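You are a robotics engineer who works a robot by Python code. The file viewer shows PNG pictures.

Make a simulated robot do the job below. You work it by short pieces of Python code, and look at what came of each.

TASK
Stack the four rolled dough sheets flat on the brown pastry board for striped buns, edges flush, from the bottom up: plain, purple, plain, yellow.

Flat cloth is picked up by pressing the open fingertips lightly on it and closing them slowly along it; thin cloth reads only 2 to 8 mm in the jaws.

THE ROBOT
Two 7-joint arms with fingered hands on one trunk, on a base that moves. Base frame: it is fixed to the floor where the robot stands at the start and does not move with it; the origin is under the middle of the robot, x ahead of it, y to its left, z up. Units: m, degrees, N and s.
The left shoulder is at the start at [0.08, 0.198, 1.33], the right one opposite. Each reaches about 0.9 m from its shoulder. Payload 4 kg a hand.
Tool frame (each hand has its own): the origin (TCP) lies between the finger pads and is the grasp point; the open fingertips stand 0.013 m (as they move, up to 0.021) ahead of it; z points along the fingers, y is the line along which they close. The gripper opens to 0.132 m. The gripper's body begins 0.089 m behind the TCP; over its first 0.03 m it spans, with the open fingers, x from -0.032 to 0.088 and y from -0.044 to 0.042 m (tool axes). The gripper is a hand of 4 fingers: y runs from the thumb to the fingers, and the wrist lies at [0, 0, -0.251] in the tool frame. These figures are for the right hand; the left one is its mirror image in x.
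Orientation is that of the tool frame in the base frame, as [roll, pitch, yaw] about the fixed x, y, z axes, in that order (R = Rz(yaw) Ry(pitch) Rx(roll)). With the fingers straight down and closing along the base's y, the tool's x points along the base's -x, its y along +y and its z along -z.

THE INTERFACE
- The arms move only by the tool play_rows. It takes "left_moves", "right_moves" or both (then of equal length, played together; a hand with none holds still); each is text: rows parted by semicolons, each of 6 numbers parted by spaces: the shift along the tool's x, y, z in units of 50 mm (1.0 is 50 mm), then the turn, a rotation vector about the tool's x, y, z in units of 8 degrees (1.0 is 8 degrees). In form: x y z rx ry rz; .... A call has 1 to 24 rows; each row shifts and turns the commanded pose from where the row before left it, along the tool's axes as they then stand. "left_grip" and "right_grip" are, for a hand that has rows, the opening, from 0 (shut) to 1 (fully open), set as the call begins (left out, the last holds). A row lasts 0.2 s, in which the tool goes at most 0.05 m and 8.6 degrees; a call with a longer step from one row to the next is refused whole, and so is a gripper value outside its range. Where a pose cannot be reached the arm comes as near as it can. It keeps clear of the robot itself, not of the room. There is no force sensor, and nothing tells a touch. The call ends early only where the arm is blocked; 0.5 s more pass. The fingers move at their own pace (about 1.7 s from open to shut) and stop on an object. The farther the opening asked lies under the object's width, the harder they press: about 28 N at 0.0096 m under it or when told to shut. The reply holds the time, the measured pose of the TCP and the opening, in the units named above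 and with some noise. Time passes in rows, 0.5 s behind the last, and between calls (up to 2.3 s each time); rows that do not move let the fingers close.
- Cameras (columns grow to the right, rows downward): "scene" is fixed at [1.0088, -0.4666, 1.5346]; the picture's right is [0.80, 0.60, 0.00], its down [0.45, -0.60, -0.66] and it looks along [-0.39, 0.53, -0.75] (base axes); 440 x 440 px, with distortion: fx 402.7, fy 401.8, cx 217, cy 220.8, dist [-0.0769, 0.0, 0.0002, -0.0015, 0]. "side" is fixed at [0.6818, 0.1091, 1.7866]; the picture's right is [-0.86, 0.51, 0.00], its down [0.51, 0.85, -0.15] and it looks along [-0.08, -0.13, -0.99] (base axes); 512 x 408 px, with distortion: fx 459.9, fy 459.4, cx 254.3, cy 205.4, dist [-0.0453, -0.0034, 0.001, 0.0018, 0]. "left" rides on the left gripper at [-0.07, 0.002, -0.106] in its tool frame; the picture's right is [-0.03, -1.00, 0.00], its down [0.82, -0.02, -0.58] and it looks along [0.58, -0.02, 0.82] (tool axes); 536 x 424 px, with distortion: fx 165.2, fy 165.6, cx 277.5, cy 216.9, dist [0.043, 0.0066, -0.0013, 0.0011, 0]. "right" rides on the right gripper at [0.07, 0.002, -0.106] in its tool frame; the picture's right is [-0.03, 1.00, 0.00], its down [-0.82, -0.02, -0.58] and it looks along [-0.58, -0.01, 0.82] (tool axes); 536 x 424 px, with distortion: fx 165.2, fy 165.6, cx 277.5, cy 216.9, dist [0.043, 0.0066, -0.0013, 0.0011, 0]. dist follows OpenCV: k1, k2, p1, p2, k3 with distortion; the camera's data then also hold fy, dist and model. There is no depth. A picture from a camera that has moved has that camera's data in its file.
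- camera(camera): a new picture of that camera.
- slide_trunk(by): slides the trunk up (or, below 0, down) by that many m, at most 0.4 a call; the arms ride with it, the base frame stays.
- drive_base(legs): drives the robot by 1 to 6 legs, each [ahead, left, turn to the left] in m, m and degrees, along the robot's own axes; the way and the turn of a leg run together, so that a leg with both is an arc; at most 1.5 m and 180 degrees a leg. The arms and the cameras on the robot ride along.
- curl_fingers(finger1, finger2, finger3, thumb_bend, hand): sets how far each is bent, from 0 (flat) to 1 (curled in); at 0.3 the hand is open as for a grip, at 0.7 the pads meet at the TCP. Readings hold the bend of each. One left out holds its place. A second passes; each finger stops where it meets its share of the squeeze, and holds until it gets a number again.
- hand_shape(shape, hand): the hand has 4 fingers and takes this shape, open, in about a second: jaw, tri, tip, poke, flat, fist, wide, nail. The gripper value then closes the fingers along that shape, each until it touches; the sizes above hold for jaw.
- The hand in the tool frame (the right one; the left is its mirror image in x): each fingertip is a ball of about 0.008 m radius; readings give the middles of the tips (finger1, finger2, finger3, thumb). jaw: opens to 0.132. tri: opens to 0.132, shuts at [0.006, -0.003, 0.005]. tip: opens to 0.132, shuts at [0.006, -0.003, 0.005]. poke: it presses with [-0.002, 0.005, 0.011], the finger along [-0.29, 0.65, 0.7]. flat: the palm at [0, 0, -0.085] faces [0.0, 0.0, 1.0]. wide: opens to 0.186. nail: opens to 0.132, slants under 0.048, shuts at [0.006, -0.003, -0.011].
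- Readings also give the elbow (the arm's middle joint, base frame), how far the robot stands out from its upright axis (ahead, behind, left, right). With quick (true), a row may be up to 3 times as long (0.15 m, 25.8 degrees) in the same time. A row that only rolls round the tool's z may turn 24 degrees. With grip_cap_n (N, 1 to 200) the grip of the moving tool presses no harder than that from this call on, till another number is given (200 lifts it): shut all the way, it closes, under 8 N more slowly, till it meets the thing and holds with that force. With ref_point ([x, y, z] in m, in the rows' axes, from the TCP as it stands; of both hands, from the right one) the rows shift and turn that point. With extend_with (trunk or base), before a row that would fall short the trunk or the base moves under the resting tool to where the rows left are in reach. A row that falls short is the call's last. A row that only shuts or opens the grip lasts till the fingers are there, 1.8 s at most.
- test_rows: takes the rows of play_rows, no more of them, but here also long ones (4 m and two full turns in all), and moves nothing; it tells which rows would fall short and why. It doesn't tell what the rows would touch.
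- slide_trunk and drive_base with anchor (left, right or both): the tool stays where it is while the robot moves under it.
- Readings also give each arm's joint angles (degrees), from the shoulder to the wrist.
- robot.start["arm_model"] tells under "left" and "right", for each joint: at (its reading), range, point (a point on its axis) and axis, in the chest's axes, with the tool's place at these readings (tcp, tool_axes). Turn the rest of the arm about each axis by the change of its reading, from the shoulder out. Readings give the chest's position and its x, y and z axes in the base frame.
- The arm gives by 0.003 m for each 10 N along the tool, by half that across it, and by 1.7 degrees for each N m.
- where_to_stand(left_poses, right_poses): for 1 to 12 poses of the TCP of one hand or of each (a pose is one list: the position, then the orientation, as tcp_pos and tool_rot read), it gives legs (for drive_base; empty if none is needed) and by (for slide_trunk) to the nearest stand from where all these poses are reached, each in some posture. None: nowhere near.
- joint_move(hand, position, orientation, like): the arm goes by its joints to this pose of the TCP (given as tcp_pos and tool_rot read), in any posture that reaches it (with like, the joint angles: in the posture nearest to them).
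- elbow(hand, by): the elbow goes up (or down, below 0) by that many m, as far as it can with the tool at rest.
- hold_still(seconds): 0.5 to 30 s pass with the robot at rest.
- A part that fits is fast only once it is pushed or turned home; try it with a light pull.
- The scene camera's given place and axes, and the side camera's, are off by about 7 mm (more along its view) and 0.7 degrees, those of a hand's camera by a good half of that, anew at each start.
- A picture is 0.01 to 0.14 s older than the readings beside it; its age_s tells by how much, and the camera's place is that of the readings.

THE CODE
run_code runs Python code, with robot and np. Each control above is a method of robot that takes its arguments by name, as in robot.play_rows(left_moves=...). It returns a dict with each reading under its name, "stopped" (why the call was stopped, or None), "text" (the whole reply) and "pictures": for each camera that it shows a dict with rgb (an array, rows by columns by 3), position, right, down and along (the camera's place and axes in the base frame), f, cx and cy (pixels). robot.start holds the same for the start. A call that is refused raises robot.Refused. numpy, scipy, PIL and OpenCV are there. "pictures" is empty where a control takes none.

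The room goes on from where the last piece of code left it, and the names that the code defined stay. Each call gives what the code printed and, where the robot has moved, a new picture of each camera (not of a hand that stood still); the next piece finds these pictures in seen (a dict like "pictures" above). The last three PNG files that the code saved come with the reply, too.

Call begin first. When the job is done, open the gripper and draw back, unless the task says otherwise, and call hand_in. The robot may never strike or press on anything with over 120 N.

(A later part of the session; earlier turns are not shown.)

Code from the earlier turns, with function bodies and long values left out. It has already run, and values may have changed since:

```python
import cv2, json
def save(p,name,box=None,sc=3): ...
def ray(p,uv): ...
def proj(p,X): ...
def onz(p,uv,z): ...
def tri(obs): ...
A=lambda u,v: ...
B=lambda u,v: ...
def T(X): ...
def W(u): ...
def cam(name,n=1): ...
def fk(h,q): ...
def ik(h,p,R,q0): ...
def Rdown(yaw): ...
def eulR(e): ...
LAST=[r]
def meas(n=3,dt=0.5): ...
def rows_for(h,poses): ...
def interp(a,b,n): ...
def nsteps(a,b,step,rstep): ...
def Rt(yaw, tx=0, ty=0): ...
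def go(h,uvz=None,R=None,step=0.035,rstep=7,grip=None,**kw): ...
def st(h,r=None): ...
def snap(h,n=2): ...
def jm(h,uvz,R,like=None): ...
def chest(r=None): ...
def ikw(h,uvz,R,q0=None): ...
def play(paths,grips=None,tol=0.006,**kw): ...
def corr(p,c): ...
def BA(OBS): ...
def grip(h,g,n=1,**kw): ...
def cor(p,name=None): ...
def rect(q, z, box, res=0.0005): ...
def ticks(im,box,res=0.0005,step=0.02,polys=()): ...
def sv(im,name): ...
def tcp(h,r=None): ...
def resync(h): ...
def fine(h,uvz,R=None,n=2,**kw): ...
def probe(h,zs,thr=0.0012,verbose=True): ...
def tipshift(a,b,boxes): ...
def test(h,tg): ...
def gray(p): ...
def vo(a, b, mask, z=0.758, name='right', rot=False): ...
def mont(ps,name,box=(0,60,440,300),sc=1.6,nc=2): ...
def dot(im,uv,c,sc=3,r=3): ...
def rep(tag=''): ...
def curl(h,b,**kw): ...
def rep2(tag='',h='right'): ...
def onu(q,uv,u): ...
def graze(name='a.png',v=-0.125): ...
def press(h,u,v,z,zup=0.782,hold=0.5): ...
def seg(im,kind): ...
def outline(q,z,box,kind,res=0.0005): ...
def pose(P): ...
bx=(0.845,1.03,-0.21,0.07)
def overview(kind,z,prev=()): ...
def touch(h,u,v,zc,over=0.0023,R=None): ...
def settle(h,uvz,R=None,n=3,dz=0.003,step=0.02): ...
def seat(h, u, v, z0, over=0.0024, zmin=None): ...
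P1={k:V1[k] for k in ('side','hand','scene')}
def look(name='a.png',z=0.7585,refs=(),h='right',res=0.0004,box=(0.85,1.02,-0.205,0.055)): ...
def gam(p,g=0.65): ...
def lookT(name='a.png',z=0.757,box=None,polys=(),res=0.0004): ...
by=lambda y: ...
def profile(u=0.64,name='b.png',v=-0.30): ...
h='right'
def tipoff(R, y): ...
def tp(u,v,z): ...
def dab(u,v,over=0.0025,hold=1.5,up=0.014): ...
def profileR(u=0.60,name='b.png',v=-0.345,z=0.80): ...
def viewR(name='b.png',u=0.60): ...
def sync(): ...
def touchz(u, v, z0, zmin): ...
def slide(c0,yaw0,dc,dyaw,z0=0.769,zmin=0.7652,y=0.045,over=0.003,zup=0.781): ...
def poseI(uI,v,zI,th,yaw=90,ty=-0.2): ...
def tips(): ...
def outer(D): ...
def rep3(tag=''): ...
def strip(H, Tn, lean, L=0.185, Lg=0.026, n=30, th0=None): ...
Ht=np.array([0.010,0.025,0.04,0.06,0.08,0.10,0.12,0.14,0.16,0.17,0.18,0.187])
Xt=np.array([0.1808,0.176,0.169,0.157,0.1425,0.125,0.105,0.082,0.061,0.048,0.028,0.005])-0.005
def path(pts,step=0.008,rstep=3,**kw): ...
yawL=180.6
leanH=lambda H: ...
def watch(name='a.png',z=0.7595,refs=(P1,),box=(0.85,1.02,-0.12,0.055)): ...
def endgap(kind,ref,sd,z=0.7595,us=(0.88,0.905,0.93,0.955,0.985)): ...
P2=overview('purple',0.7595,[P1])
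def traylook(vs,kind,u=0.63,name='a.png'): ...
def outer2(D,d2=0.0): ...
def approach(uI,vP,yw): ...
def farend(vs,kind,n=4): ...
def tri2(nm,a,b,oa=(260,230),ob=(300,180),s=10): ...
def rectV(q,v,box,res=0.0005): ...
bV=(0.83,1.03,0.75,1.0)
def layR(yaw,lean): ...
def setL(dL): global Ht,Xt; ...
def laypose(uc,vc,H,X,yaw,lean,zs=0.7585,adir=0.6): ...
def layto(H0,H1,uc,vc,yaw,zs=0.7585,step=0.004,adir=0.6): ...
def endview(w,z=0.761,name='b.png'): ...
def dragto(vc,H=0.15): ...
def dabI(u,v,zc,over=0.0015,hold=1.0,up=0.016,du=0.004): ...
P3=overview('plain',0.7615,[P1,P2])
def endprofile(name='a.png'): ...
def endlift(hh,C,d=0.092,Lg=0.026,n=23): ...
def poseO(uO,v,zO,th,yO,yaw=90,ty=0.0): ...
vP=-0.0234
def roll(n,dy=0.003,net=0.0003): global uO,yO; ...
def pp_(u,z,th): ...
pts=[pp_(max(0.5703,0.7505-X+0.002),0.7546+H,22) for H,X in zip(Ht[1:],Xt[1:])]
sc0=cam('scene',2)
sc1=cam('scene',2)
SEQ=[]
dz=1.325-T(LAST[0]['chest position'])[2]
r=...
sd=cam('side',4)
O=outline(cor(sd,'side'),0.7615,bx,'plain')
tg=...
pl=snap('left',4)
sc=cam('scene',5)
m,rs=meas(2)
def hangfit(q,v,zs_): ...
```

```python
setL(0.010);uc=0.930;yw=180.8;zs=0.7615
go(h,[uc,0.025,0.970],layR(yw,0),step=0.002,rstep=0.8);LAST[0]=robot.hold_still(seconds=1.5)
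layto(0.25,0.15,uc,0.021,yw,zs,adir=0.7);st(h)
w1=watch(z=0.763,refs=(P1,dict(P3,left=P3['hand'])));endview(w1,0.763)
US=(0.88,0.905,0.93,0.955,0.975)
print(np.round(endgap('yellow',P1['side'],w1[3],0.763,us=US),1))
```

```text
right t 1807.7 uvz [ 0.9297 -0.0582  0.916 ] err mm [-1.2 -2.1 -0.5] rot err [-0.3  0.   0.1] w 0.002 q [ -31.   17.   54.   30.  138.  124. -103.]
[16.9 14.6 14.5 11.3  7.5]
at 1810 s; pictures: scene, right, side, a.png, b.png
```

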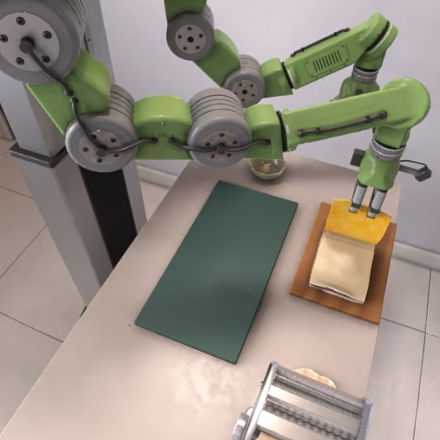

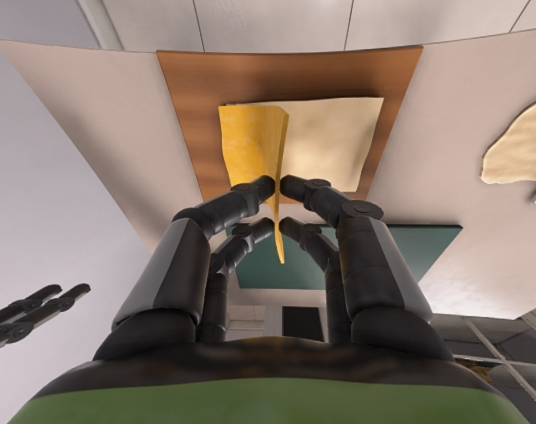

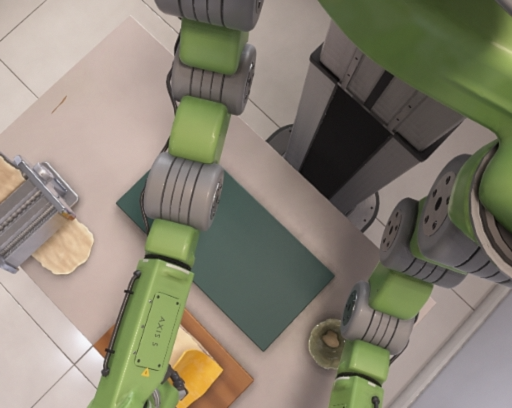

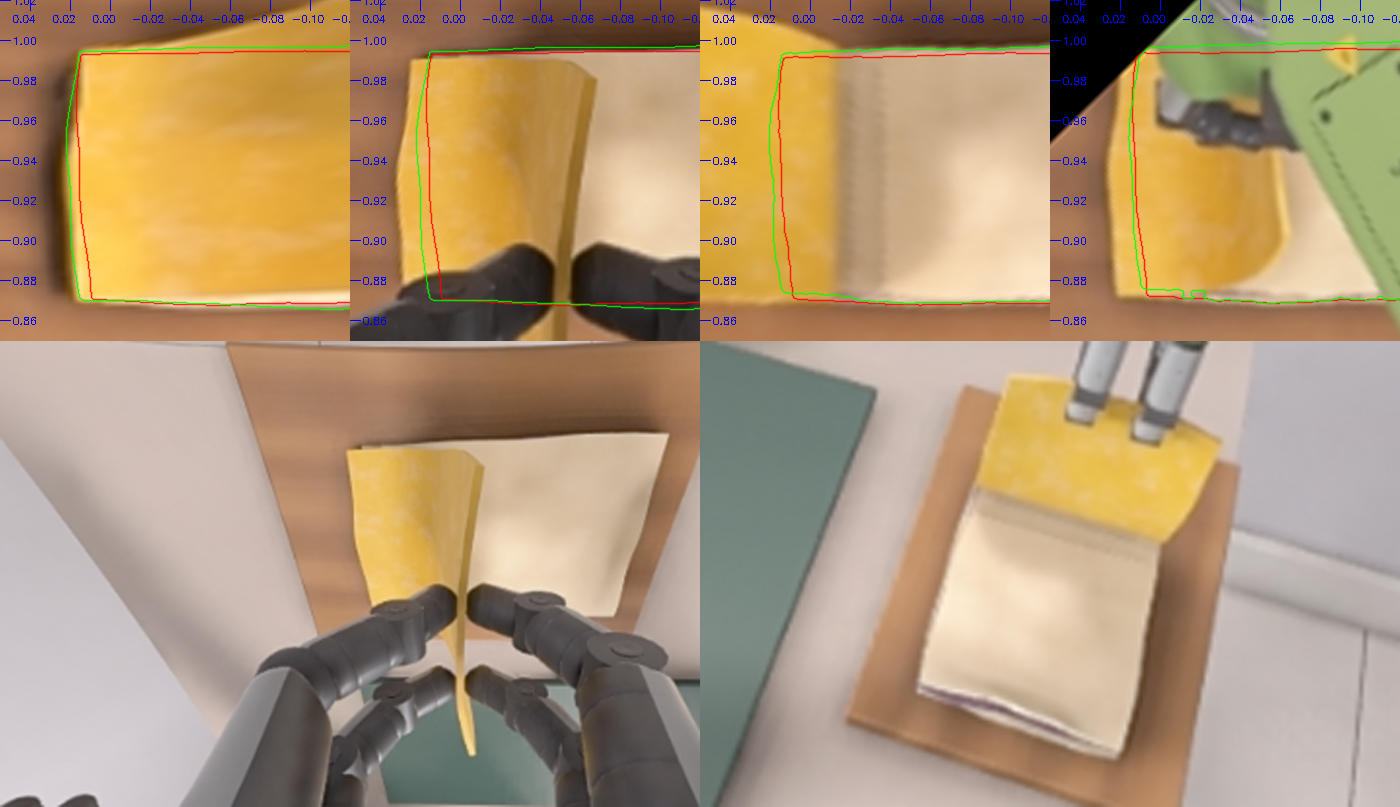

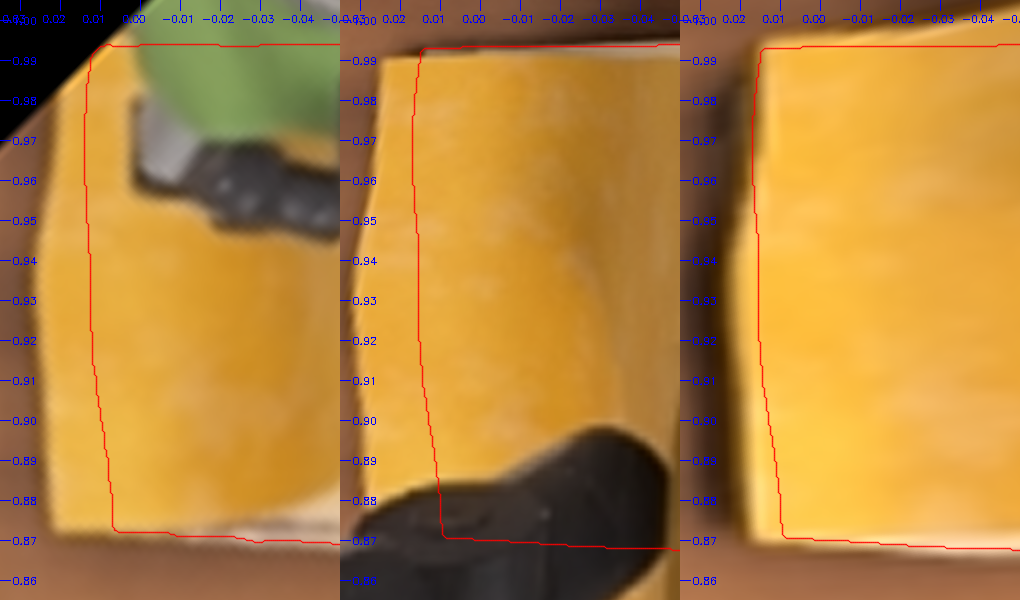

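```python
uc=0.9325;yw=181.5
def dragto(vc,H=0.15):
    p_,R_=laypose(uc,vc,H,np.interp(H,Ht,Xt),yw,leanH(H),zs,0.7);go(h,p_,R_,step=0.0015,rstep=0.5);LAST[0]=robot.hold_still(seconds=0.5)
vc=0.012
for it in range(5):
    dragto(vc);g=np.array(endgap('yellow',P1['side'],cam('side',3),0.763,us=US),float);print(round(vc,4),np.round(g,1),round(g.mean(),1),tcp(h))
    if g.mean()<3.6: break
    vc-=min(0.004,(g.mean()-3.0)/1000)
w2=watch(z=0.763,refs=(P1,dict(P3,left=P3['hand'])));endview(w2,0.763)
```

```text
0.012 [8.5 7.  7.1 4.2 0.9] 5.5 [ 0.9332 -0.0669  0.9176]
0.0095 [7.5 6.  6.  3.4 0.3] 4.6 [ 0.9319 -0.0681  0.9174]
0.0078 [ 6.3  4.7  4.9  3.  -0.1] 3.8 [ 0.9313 -0.07    0.9163]
0.0071 [ 4.2  3.8  2.9 -1.  -3.9] 1.2 [ 0.9322 -0.0715  0.9185]
at 1820 s; pictures: scene, right, side, a.png, b.png
```

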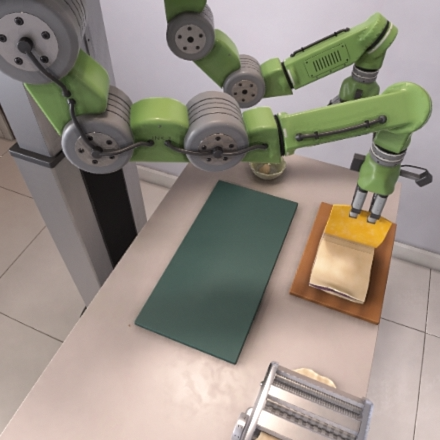

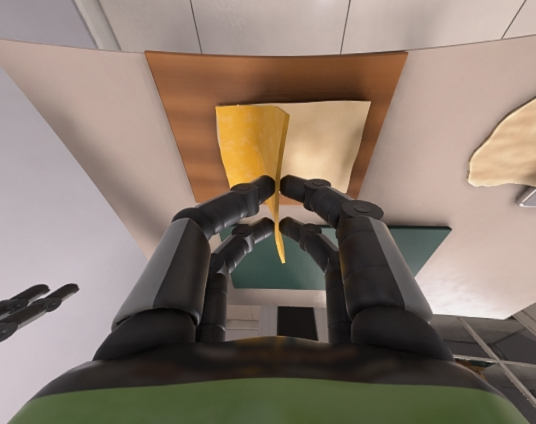

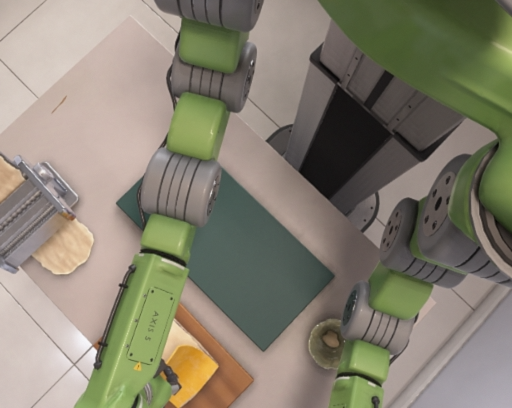

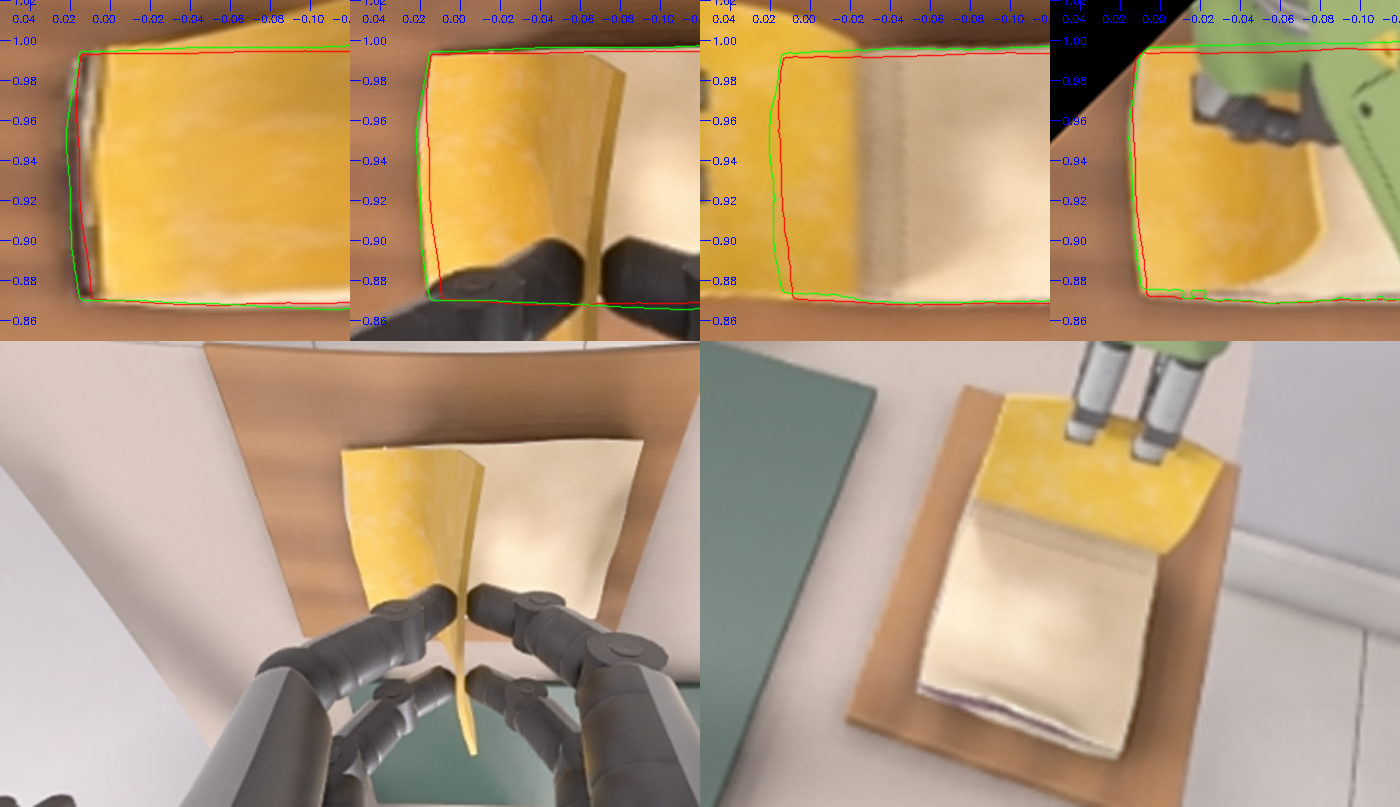

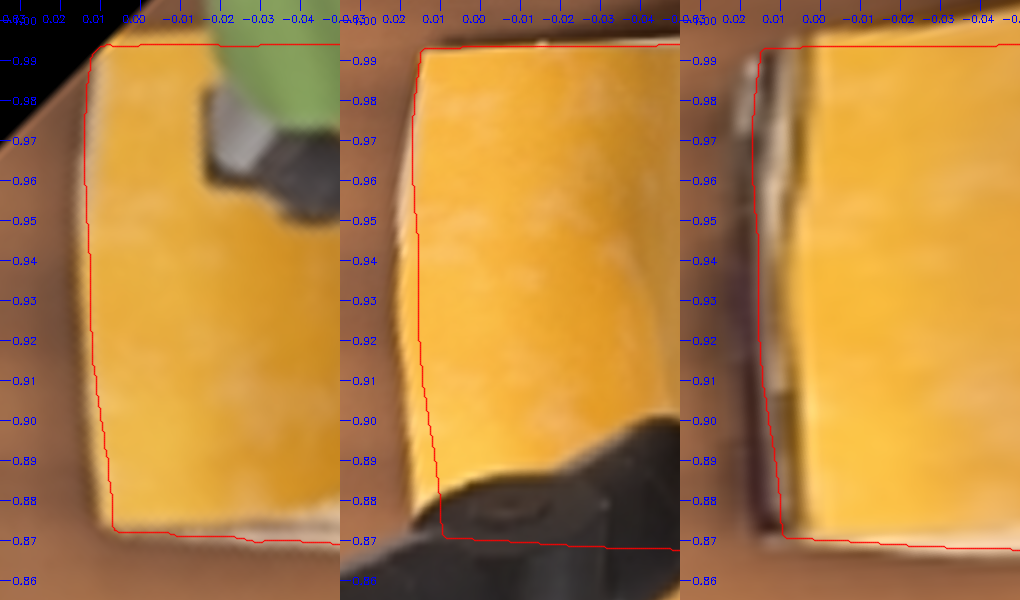

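```python
yw=181.2;uc=0.932
layto(0.15,0.06,uc,0.0138,yw,zs,adir=0.6);st(h)
w3=watch(z=0.763,refs=(P1,dict(P3,left=P3['hand'])));print(np.round(endgap('yellow',P1['side'],w3[3],0.763,us=US),1))
```

```text
right t 1828.2 uvz [ 0.9347 -0.1515  0.827 ] err mm [ 1.  -1.9  0.7] rot err [-0.2  0.3  0. ] w 0.0017 q [ -14.    3.   51.   39.  161.  108. -112.]
[ 3.7  0.5  2.5 -2.  -4.6]
at 1830 s; pictures: scene, right, side, a.png
```

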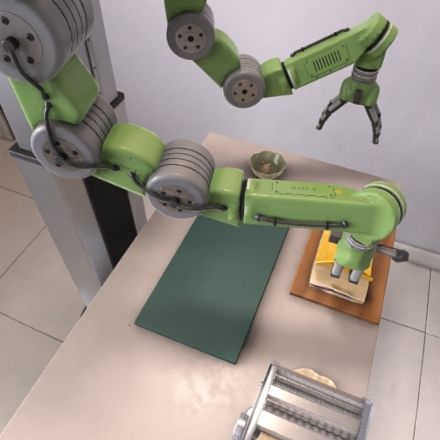

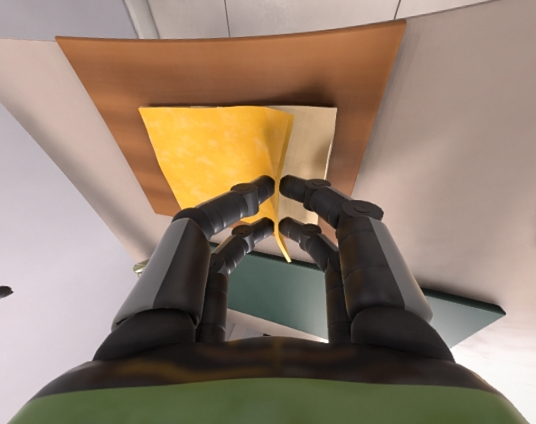

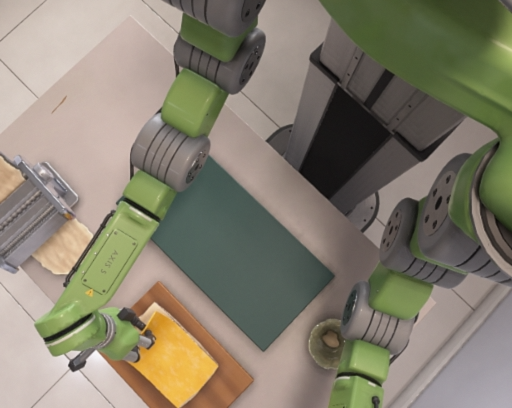

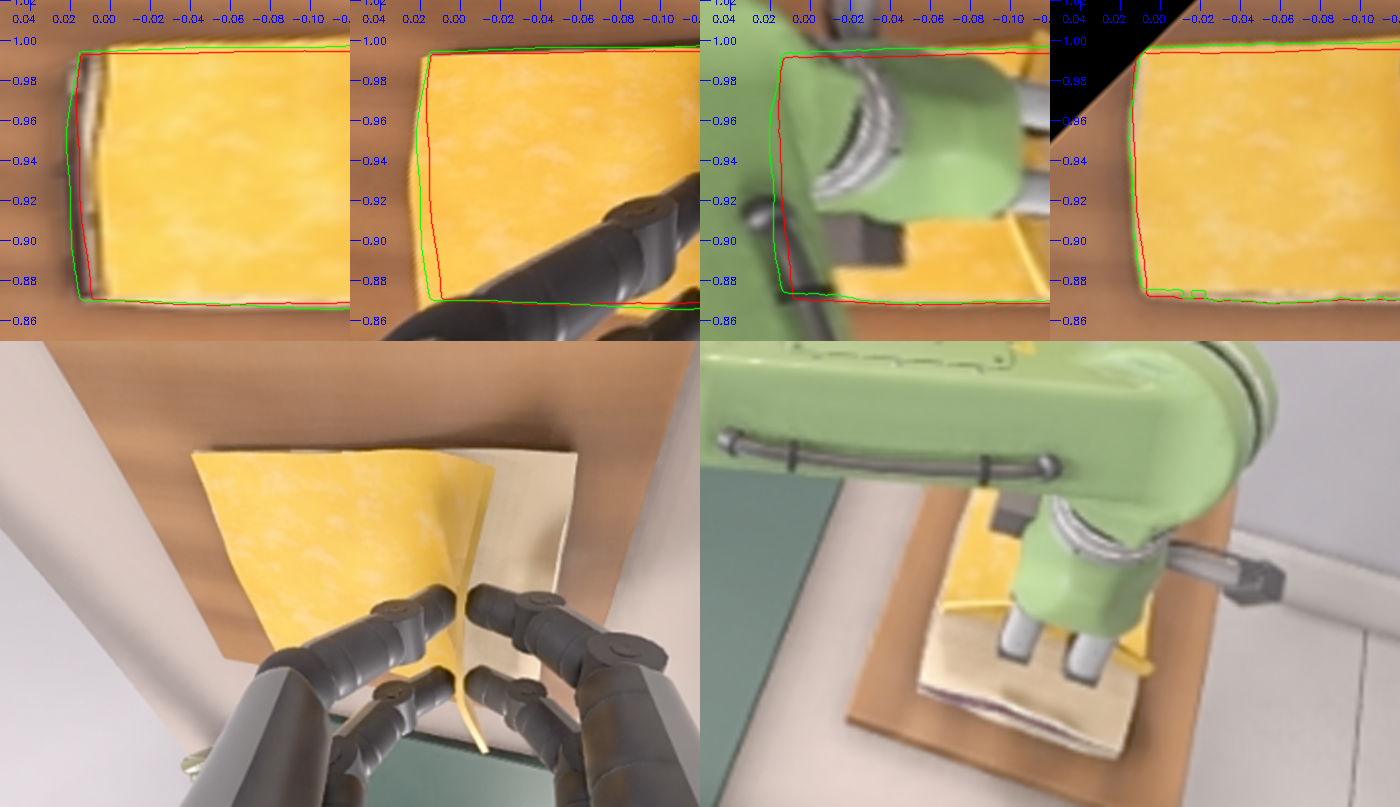

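```python
SEQ=[]
path([laypose(0.931,0.015,H,np.interp(H,Ht,Xt),yw,16,zs,0.6) for H in (0.048,0.036)],step=0.003,rstep=1);rep3('36');print(tcp(h))
curl(h,0.69,finger1=0.65,finger2=0.65);rep3('o1')
curl(h,0.69,finger1=0.58,finger2=0.58);rep3('o2')
curl(h,0.69,finger1=0.47,finger2=0.47);rep3('o3')
mont([gam(p,0.9) for p in SEQ],'a.png',(130,80,400,290),2.5,2)
```

```text
36 1832.7 w 0.0017 u [0.9513 0.9154 0.9149 0.9528] z [0.7931 0.7934 0.7976 0.798 ] [0.69, 0.7, 0.7, 0.7]
[ 0.9333 -0.1636  0.8008]
o1 1833.6 w 0.0113 u [0.9514 0.9151 0.915  0.9519] z [0.7913 0.7917 0.7986 0.7975] [0.65, 0.65, 0.69, 0.7]
o2 1834.5 w 0.0241 u [0.9525 0.9159 0.915  0.9519] z [0.7875 0.7883 0.7986 0.7975] [0.57, 0.57, 0.69, 0.69]
o3 1835.6 w 0.0403 u [0.9519 0.9161 0.915  0.9519] z [0.7836 0.784  0.7986 0.7975] [0.47, 0.47, 0.69, 0.69]
at 1836 s; pictures: scene, right, side, a.png
```

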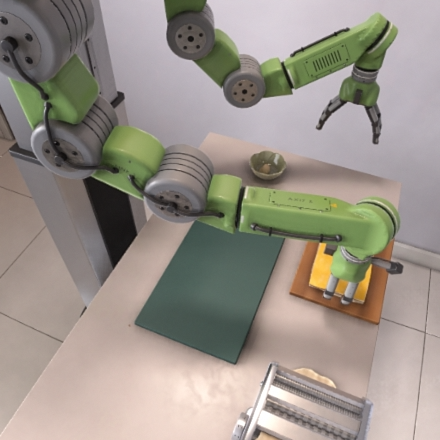

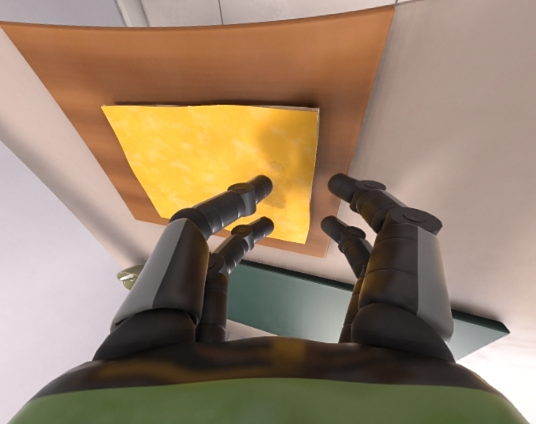

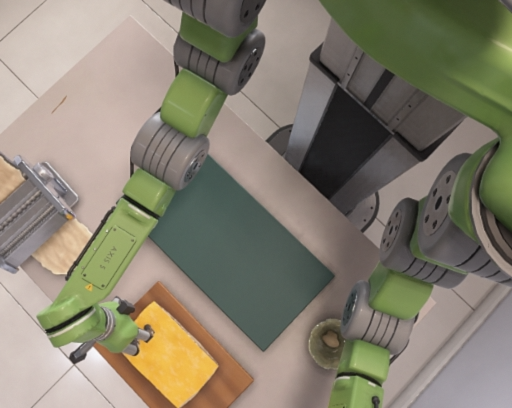

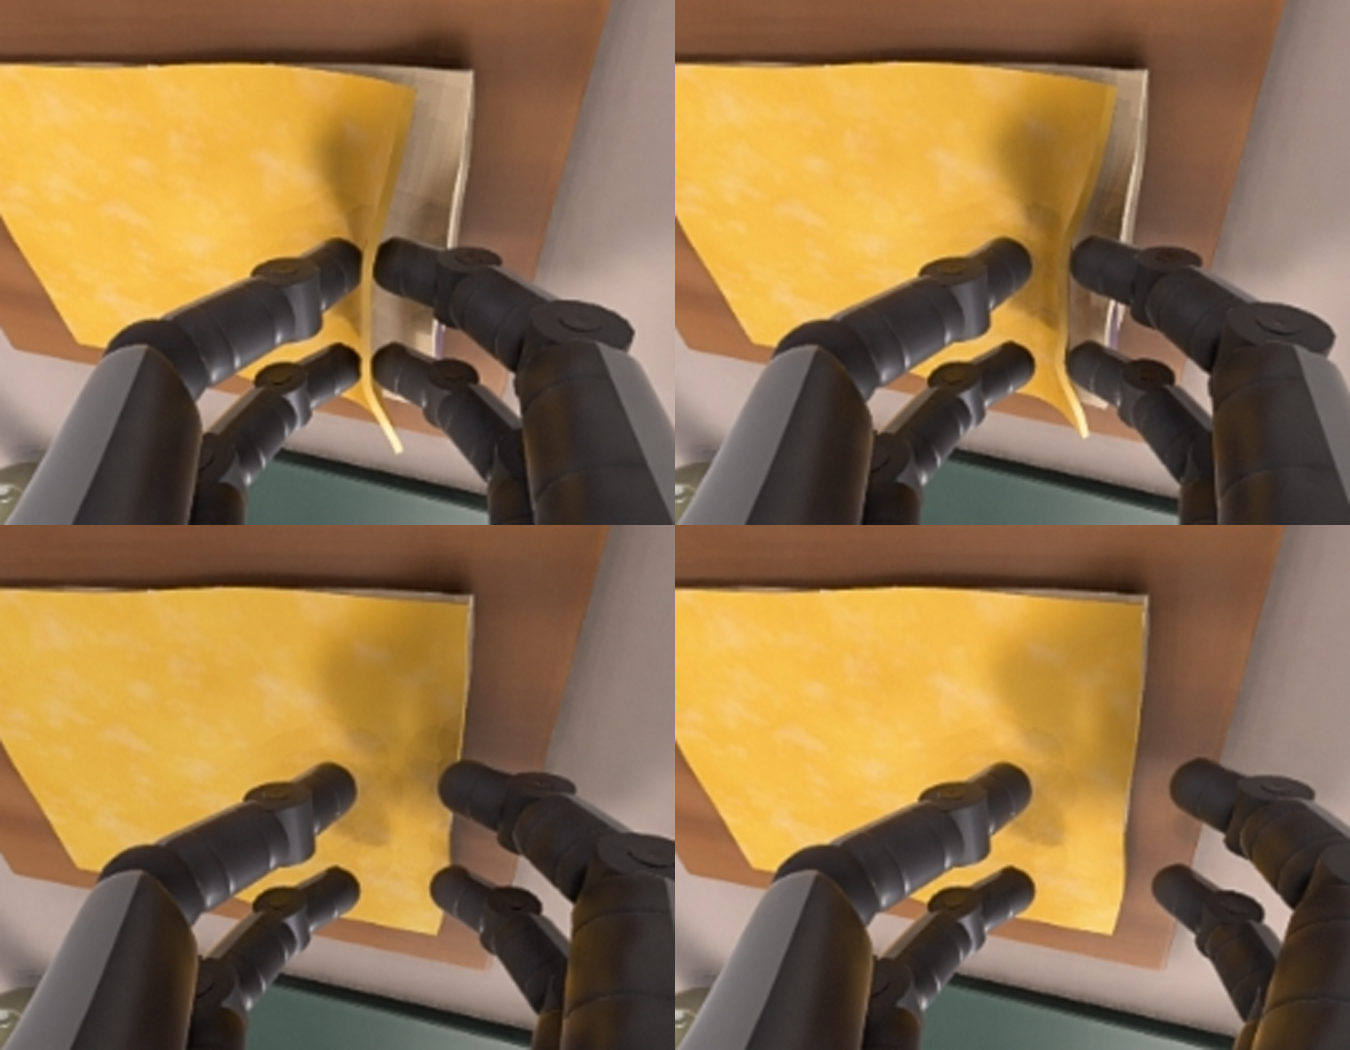

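```python
go(h,[0.933,-0.16,0.83],step=0.008);go(h,[0.92,-0.13,0.85],Rt(180),grip=1.0,step=0.015,rstep=4)
P4=overview('yellow',0.7645,[P1,P2,P3])
go(h,[0.82,-0.20,0.89],Rt(45));go(h,[0.90,-0.13,0.87],Rt(0))
g=graze();pp=gam(g,0.85);pp['rgb']=pp['rgb'][::-1,::-1];save(pp,'b.png',(20,200,440,360),3.2)
go(h,[0.885,-0.125,0.87]);go(h,[0.88,-0.13,0.87],Rt(0))
q=endprofile()
```

```text
side [ 0.9356 -0.0892] 90.61 25419 [ 0.874   0.01    0.9935  0.0085  0.998  -0.186   0.874  -0.19  ]
scene [ 0.9327 -0.0831] 89.87 25664 [ 0.872   0.015   0.9935  0.013   0.996  -0.1795  0.8715 -0.1845]
hand [ 0.9319 -0.0868] 89.83 26462 [ 0.8695  0.0145  0.9945  0.013   0.995  -0.186   0.869  -0.188 ]
at 1863 s; pictures: scene, right, side, c.png, b.png, a.png
```

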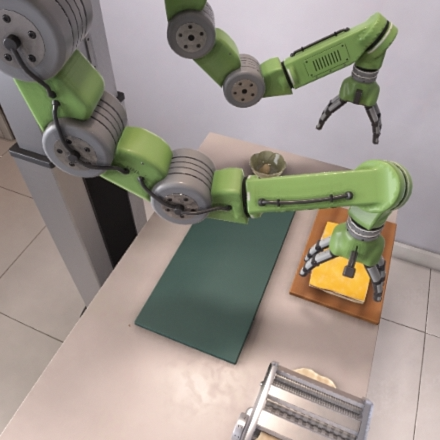

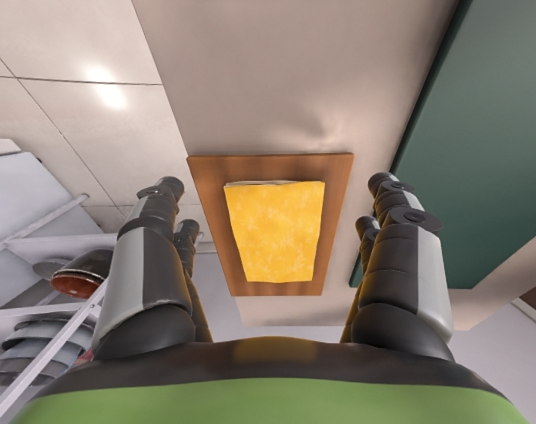

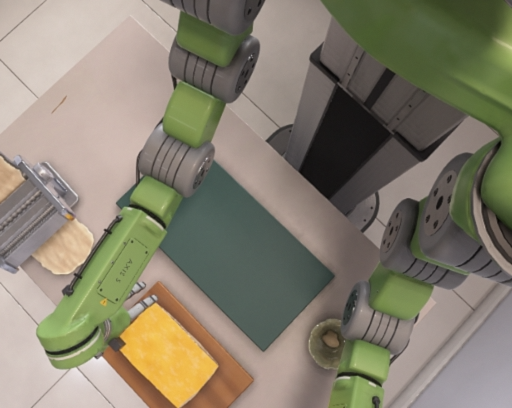

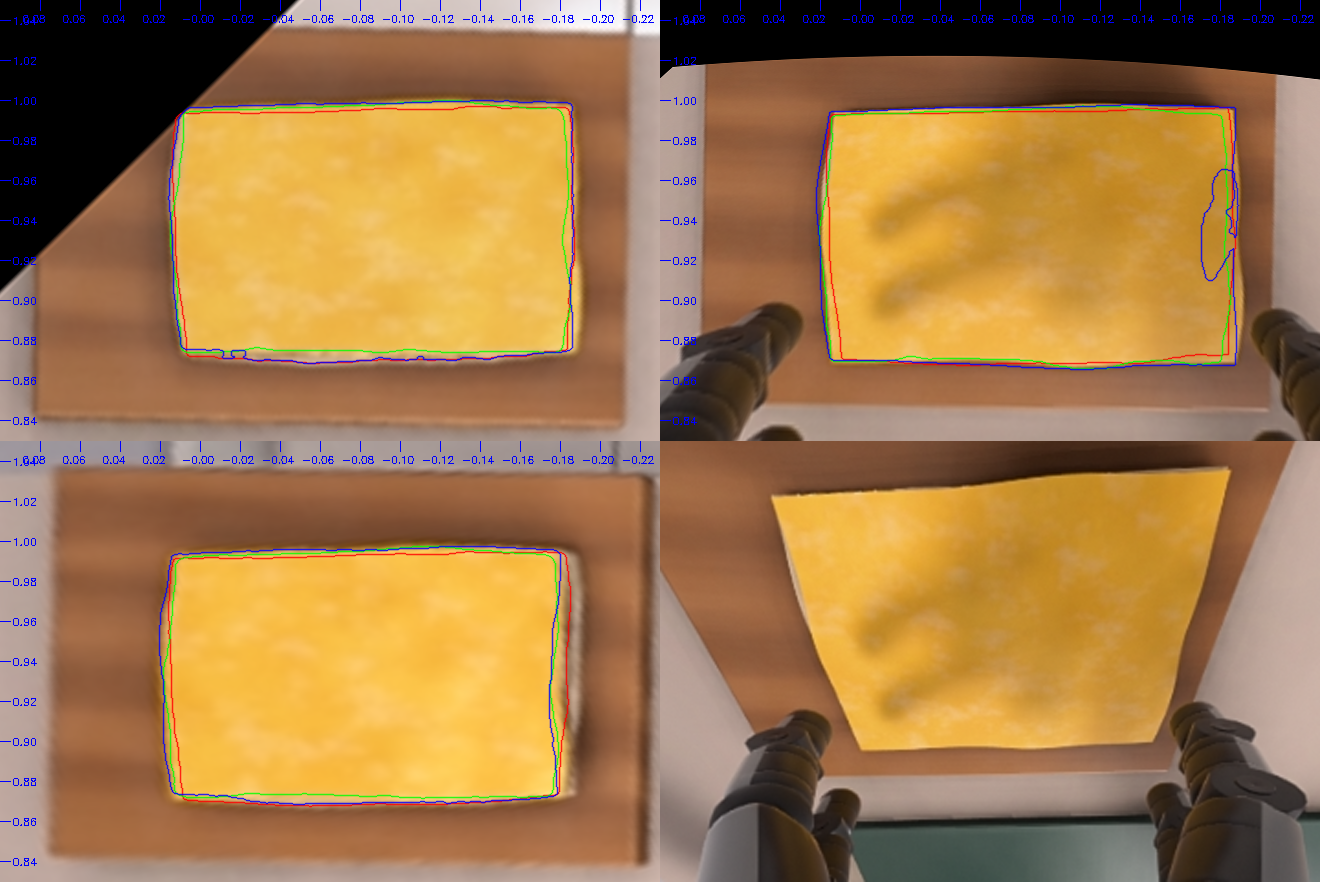

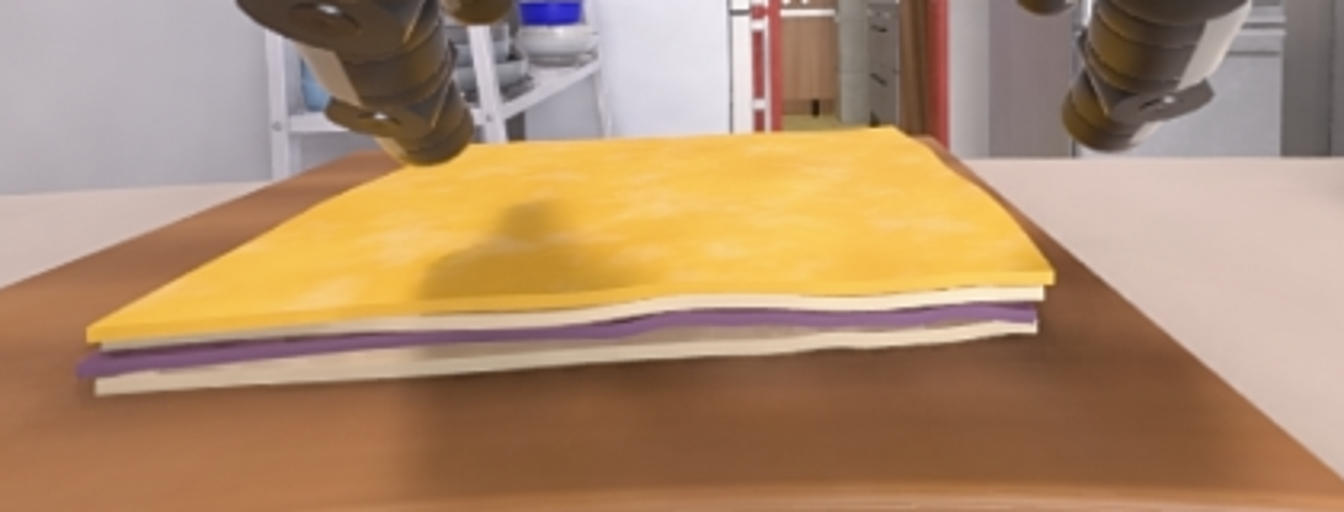

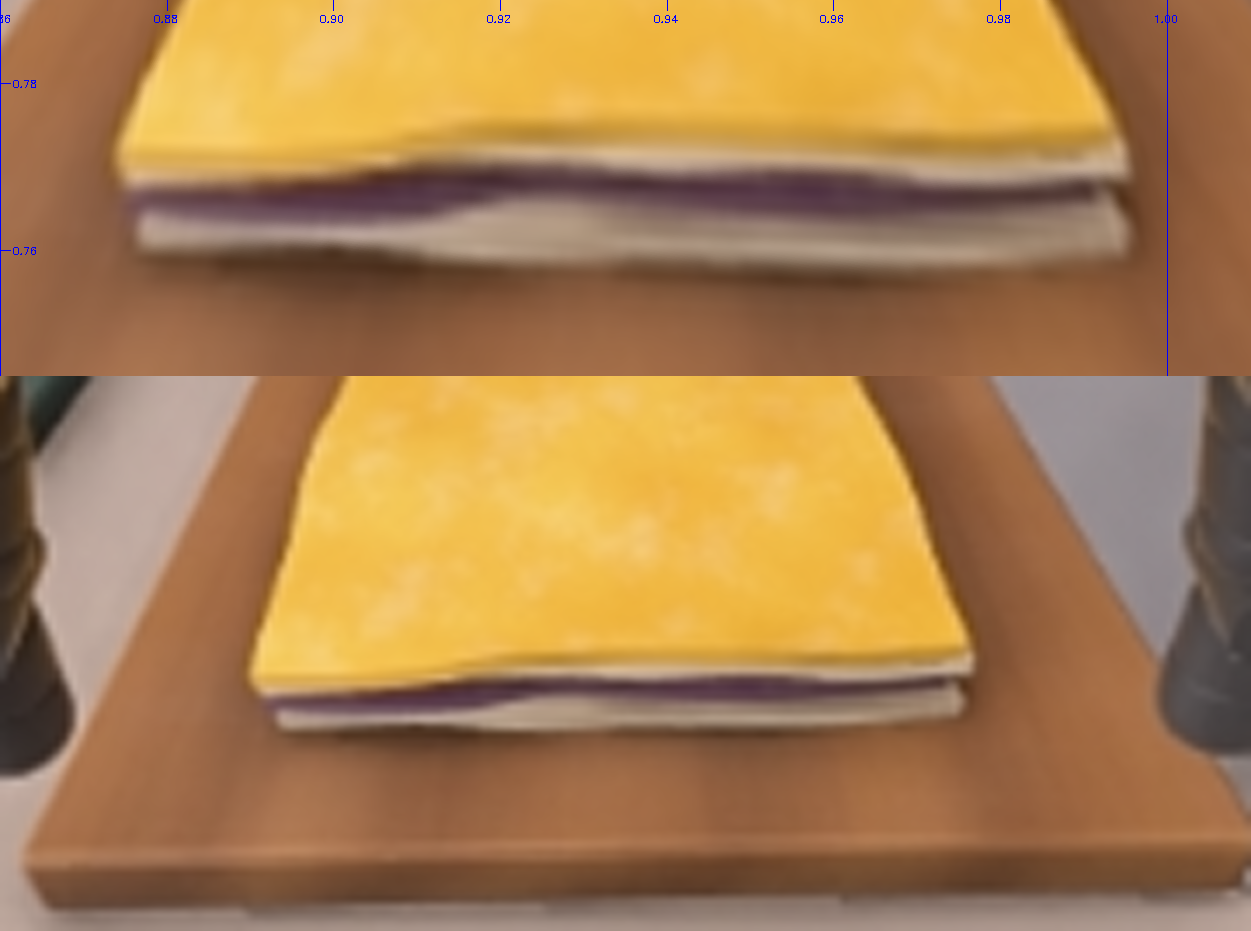

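```python
go(h,[0.85,-0.24,0.92],Rt(90),grip=1.0,step=0.02);go(h,[0.70,-0.36,0.93],Rt(90),step=0.02)
S0=robot.start['pictures'];sd=cam('side',4);sc=cam('scene',4)
bA=(0.44,1.12,-0.62,0.28)
def cvt(p): q=dict(p);q['rgb']=np.asarray(p['rgb'],float);return q
rows=[]
for nm,now in (('side',sd),('scene',sc)):
    rows.append(np.hstack([ticks(rect(cor(cvt(q),nm),0.7555,bA,0.0013),bA,0.0013,step=0.1) for q in (S0[nm],now)]))
sv(np.vstack(rows),'a.png')
def boardpose(q):
    b=(0.80,1.10,-0.33,0.13);im=cv2.GaussianBlur(rect(q,0.7555,b,0.001),(0,0),1);R_,G_,B_=im[...,0],im[...,1],im[...,2]
    mk=((R_-B_>55)&(G_<0.72*R_)).astype(np.uint8);cs,_=cv2.findContours(mk,cv2.RETR_EXTERNAL,cv2.CHAIN_APPROX_NONE);c=max(cs,key=cv2.contourArea)[:,0].astype(float)
    P=np.c_[b[1]-c[:,1]*0.001,b[3]-c[:,0]*0.001];return cv2.minAreaRect((P*1000).astype(np.float32))
print('start',boardpose(cor(cvt(S0['scene']),'scene')));print('now',boardpose(cor(sc,'scene')))
```

```text
start ((920.5385131835938, -128.65158081054688), (300.4342956542969, 197.0944366455078), 89.62306213378906)
now ((938.5576171875, -68.52253723144531), (300.9974365234375, 196.0373992919922), 89.16968536376953)
at 1868 s; pictures: scene, right, side, a.png
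```

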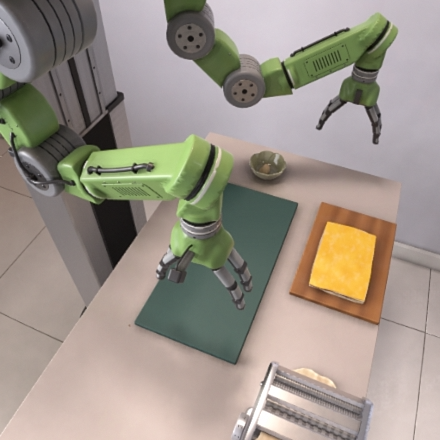

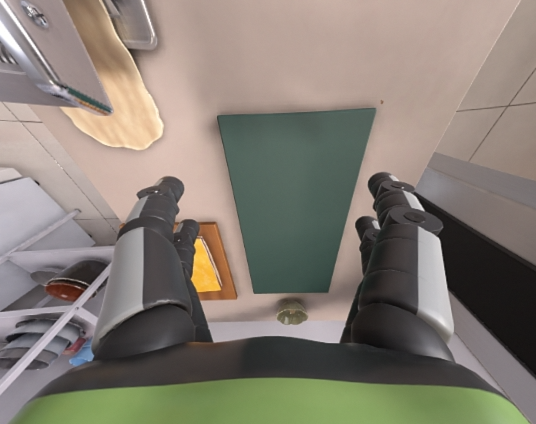

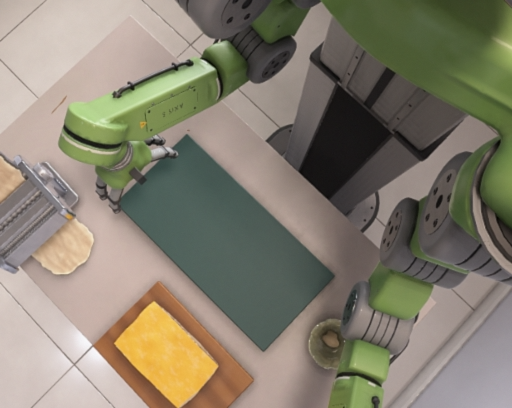

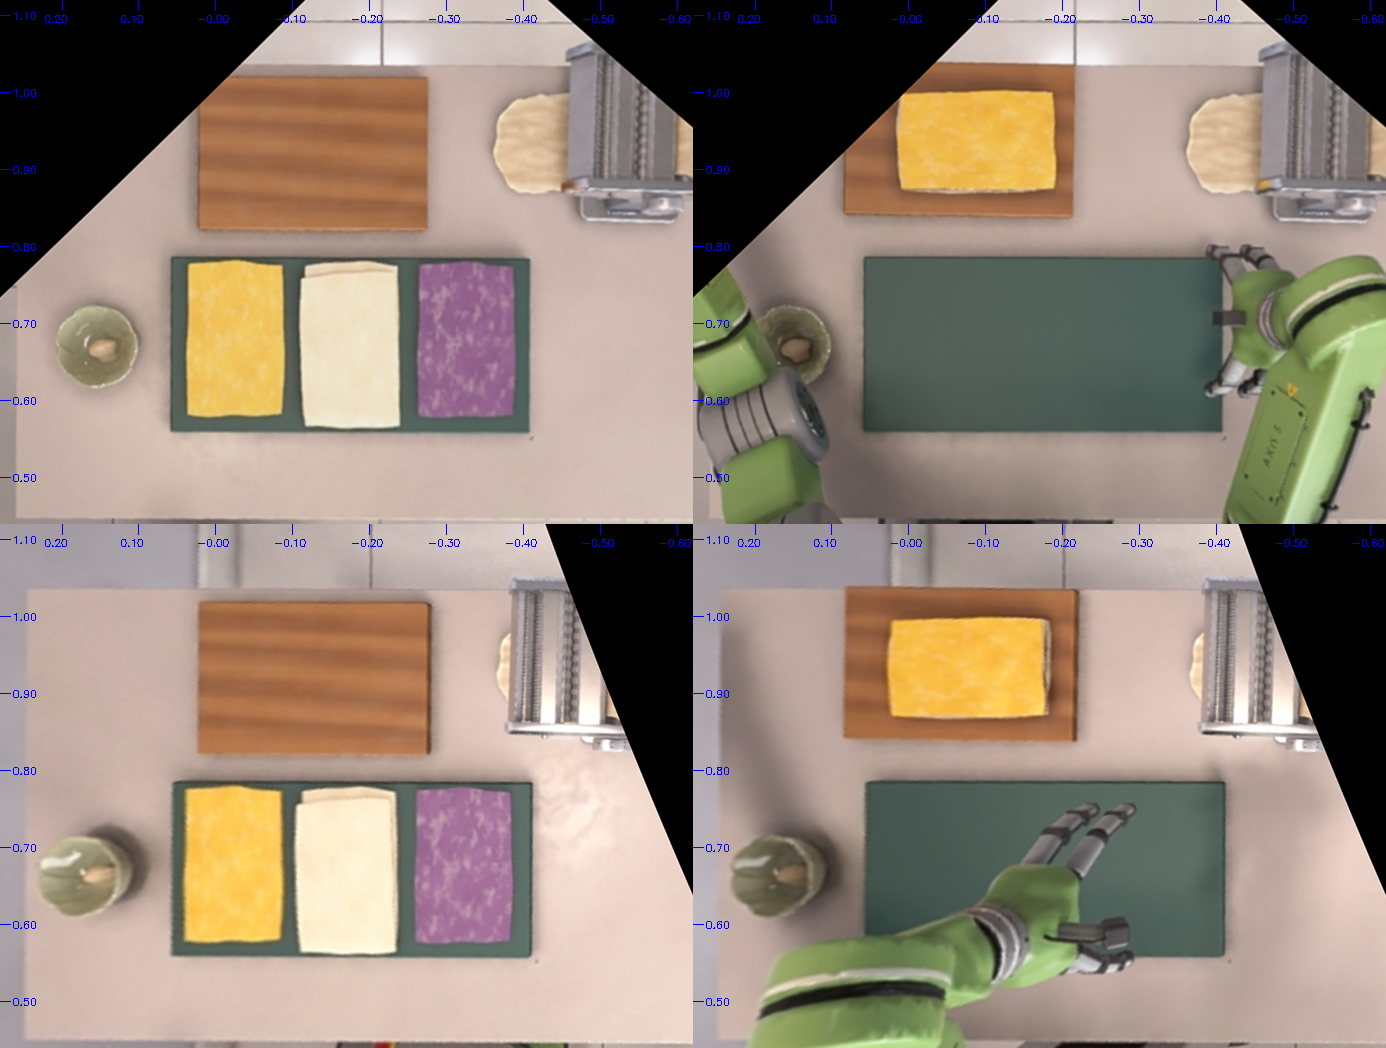

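```python
from PIL import Image
a=robot.camera(camera='scene')['pictures']['scene']; b=robot.camera(camera='side')['pictures']['side']
Image.fromarray(a['rgb']).resize((880,880),Image.LANCZOS).save('sc_now.png')
Image.fromarray(b['rgb']).resize((1024,816),Image.LANCZOS).save('sd_now.png')
Image.fromarray(robot.start['pictures']['scene']['rgb']).resize((880,880),Image.LANCZOS).save('sc_start.png')
```

```text
<lambda> (y)
at 1868 s; pictures: sc_now.png, sd_now.png, sc_start.png
```

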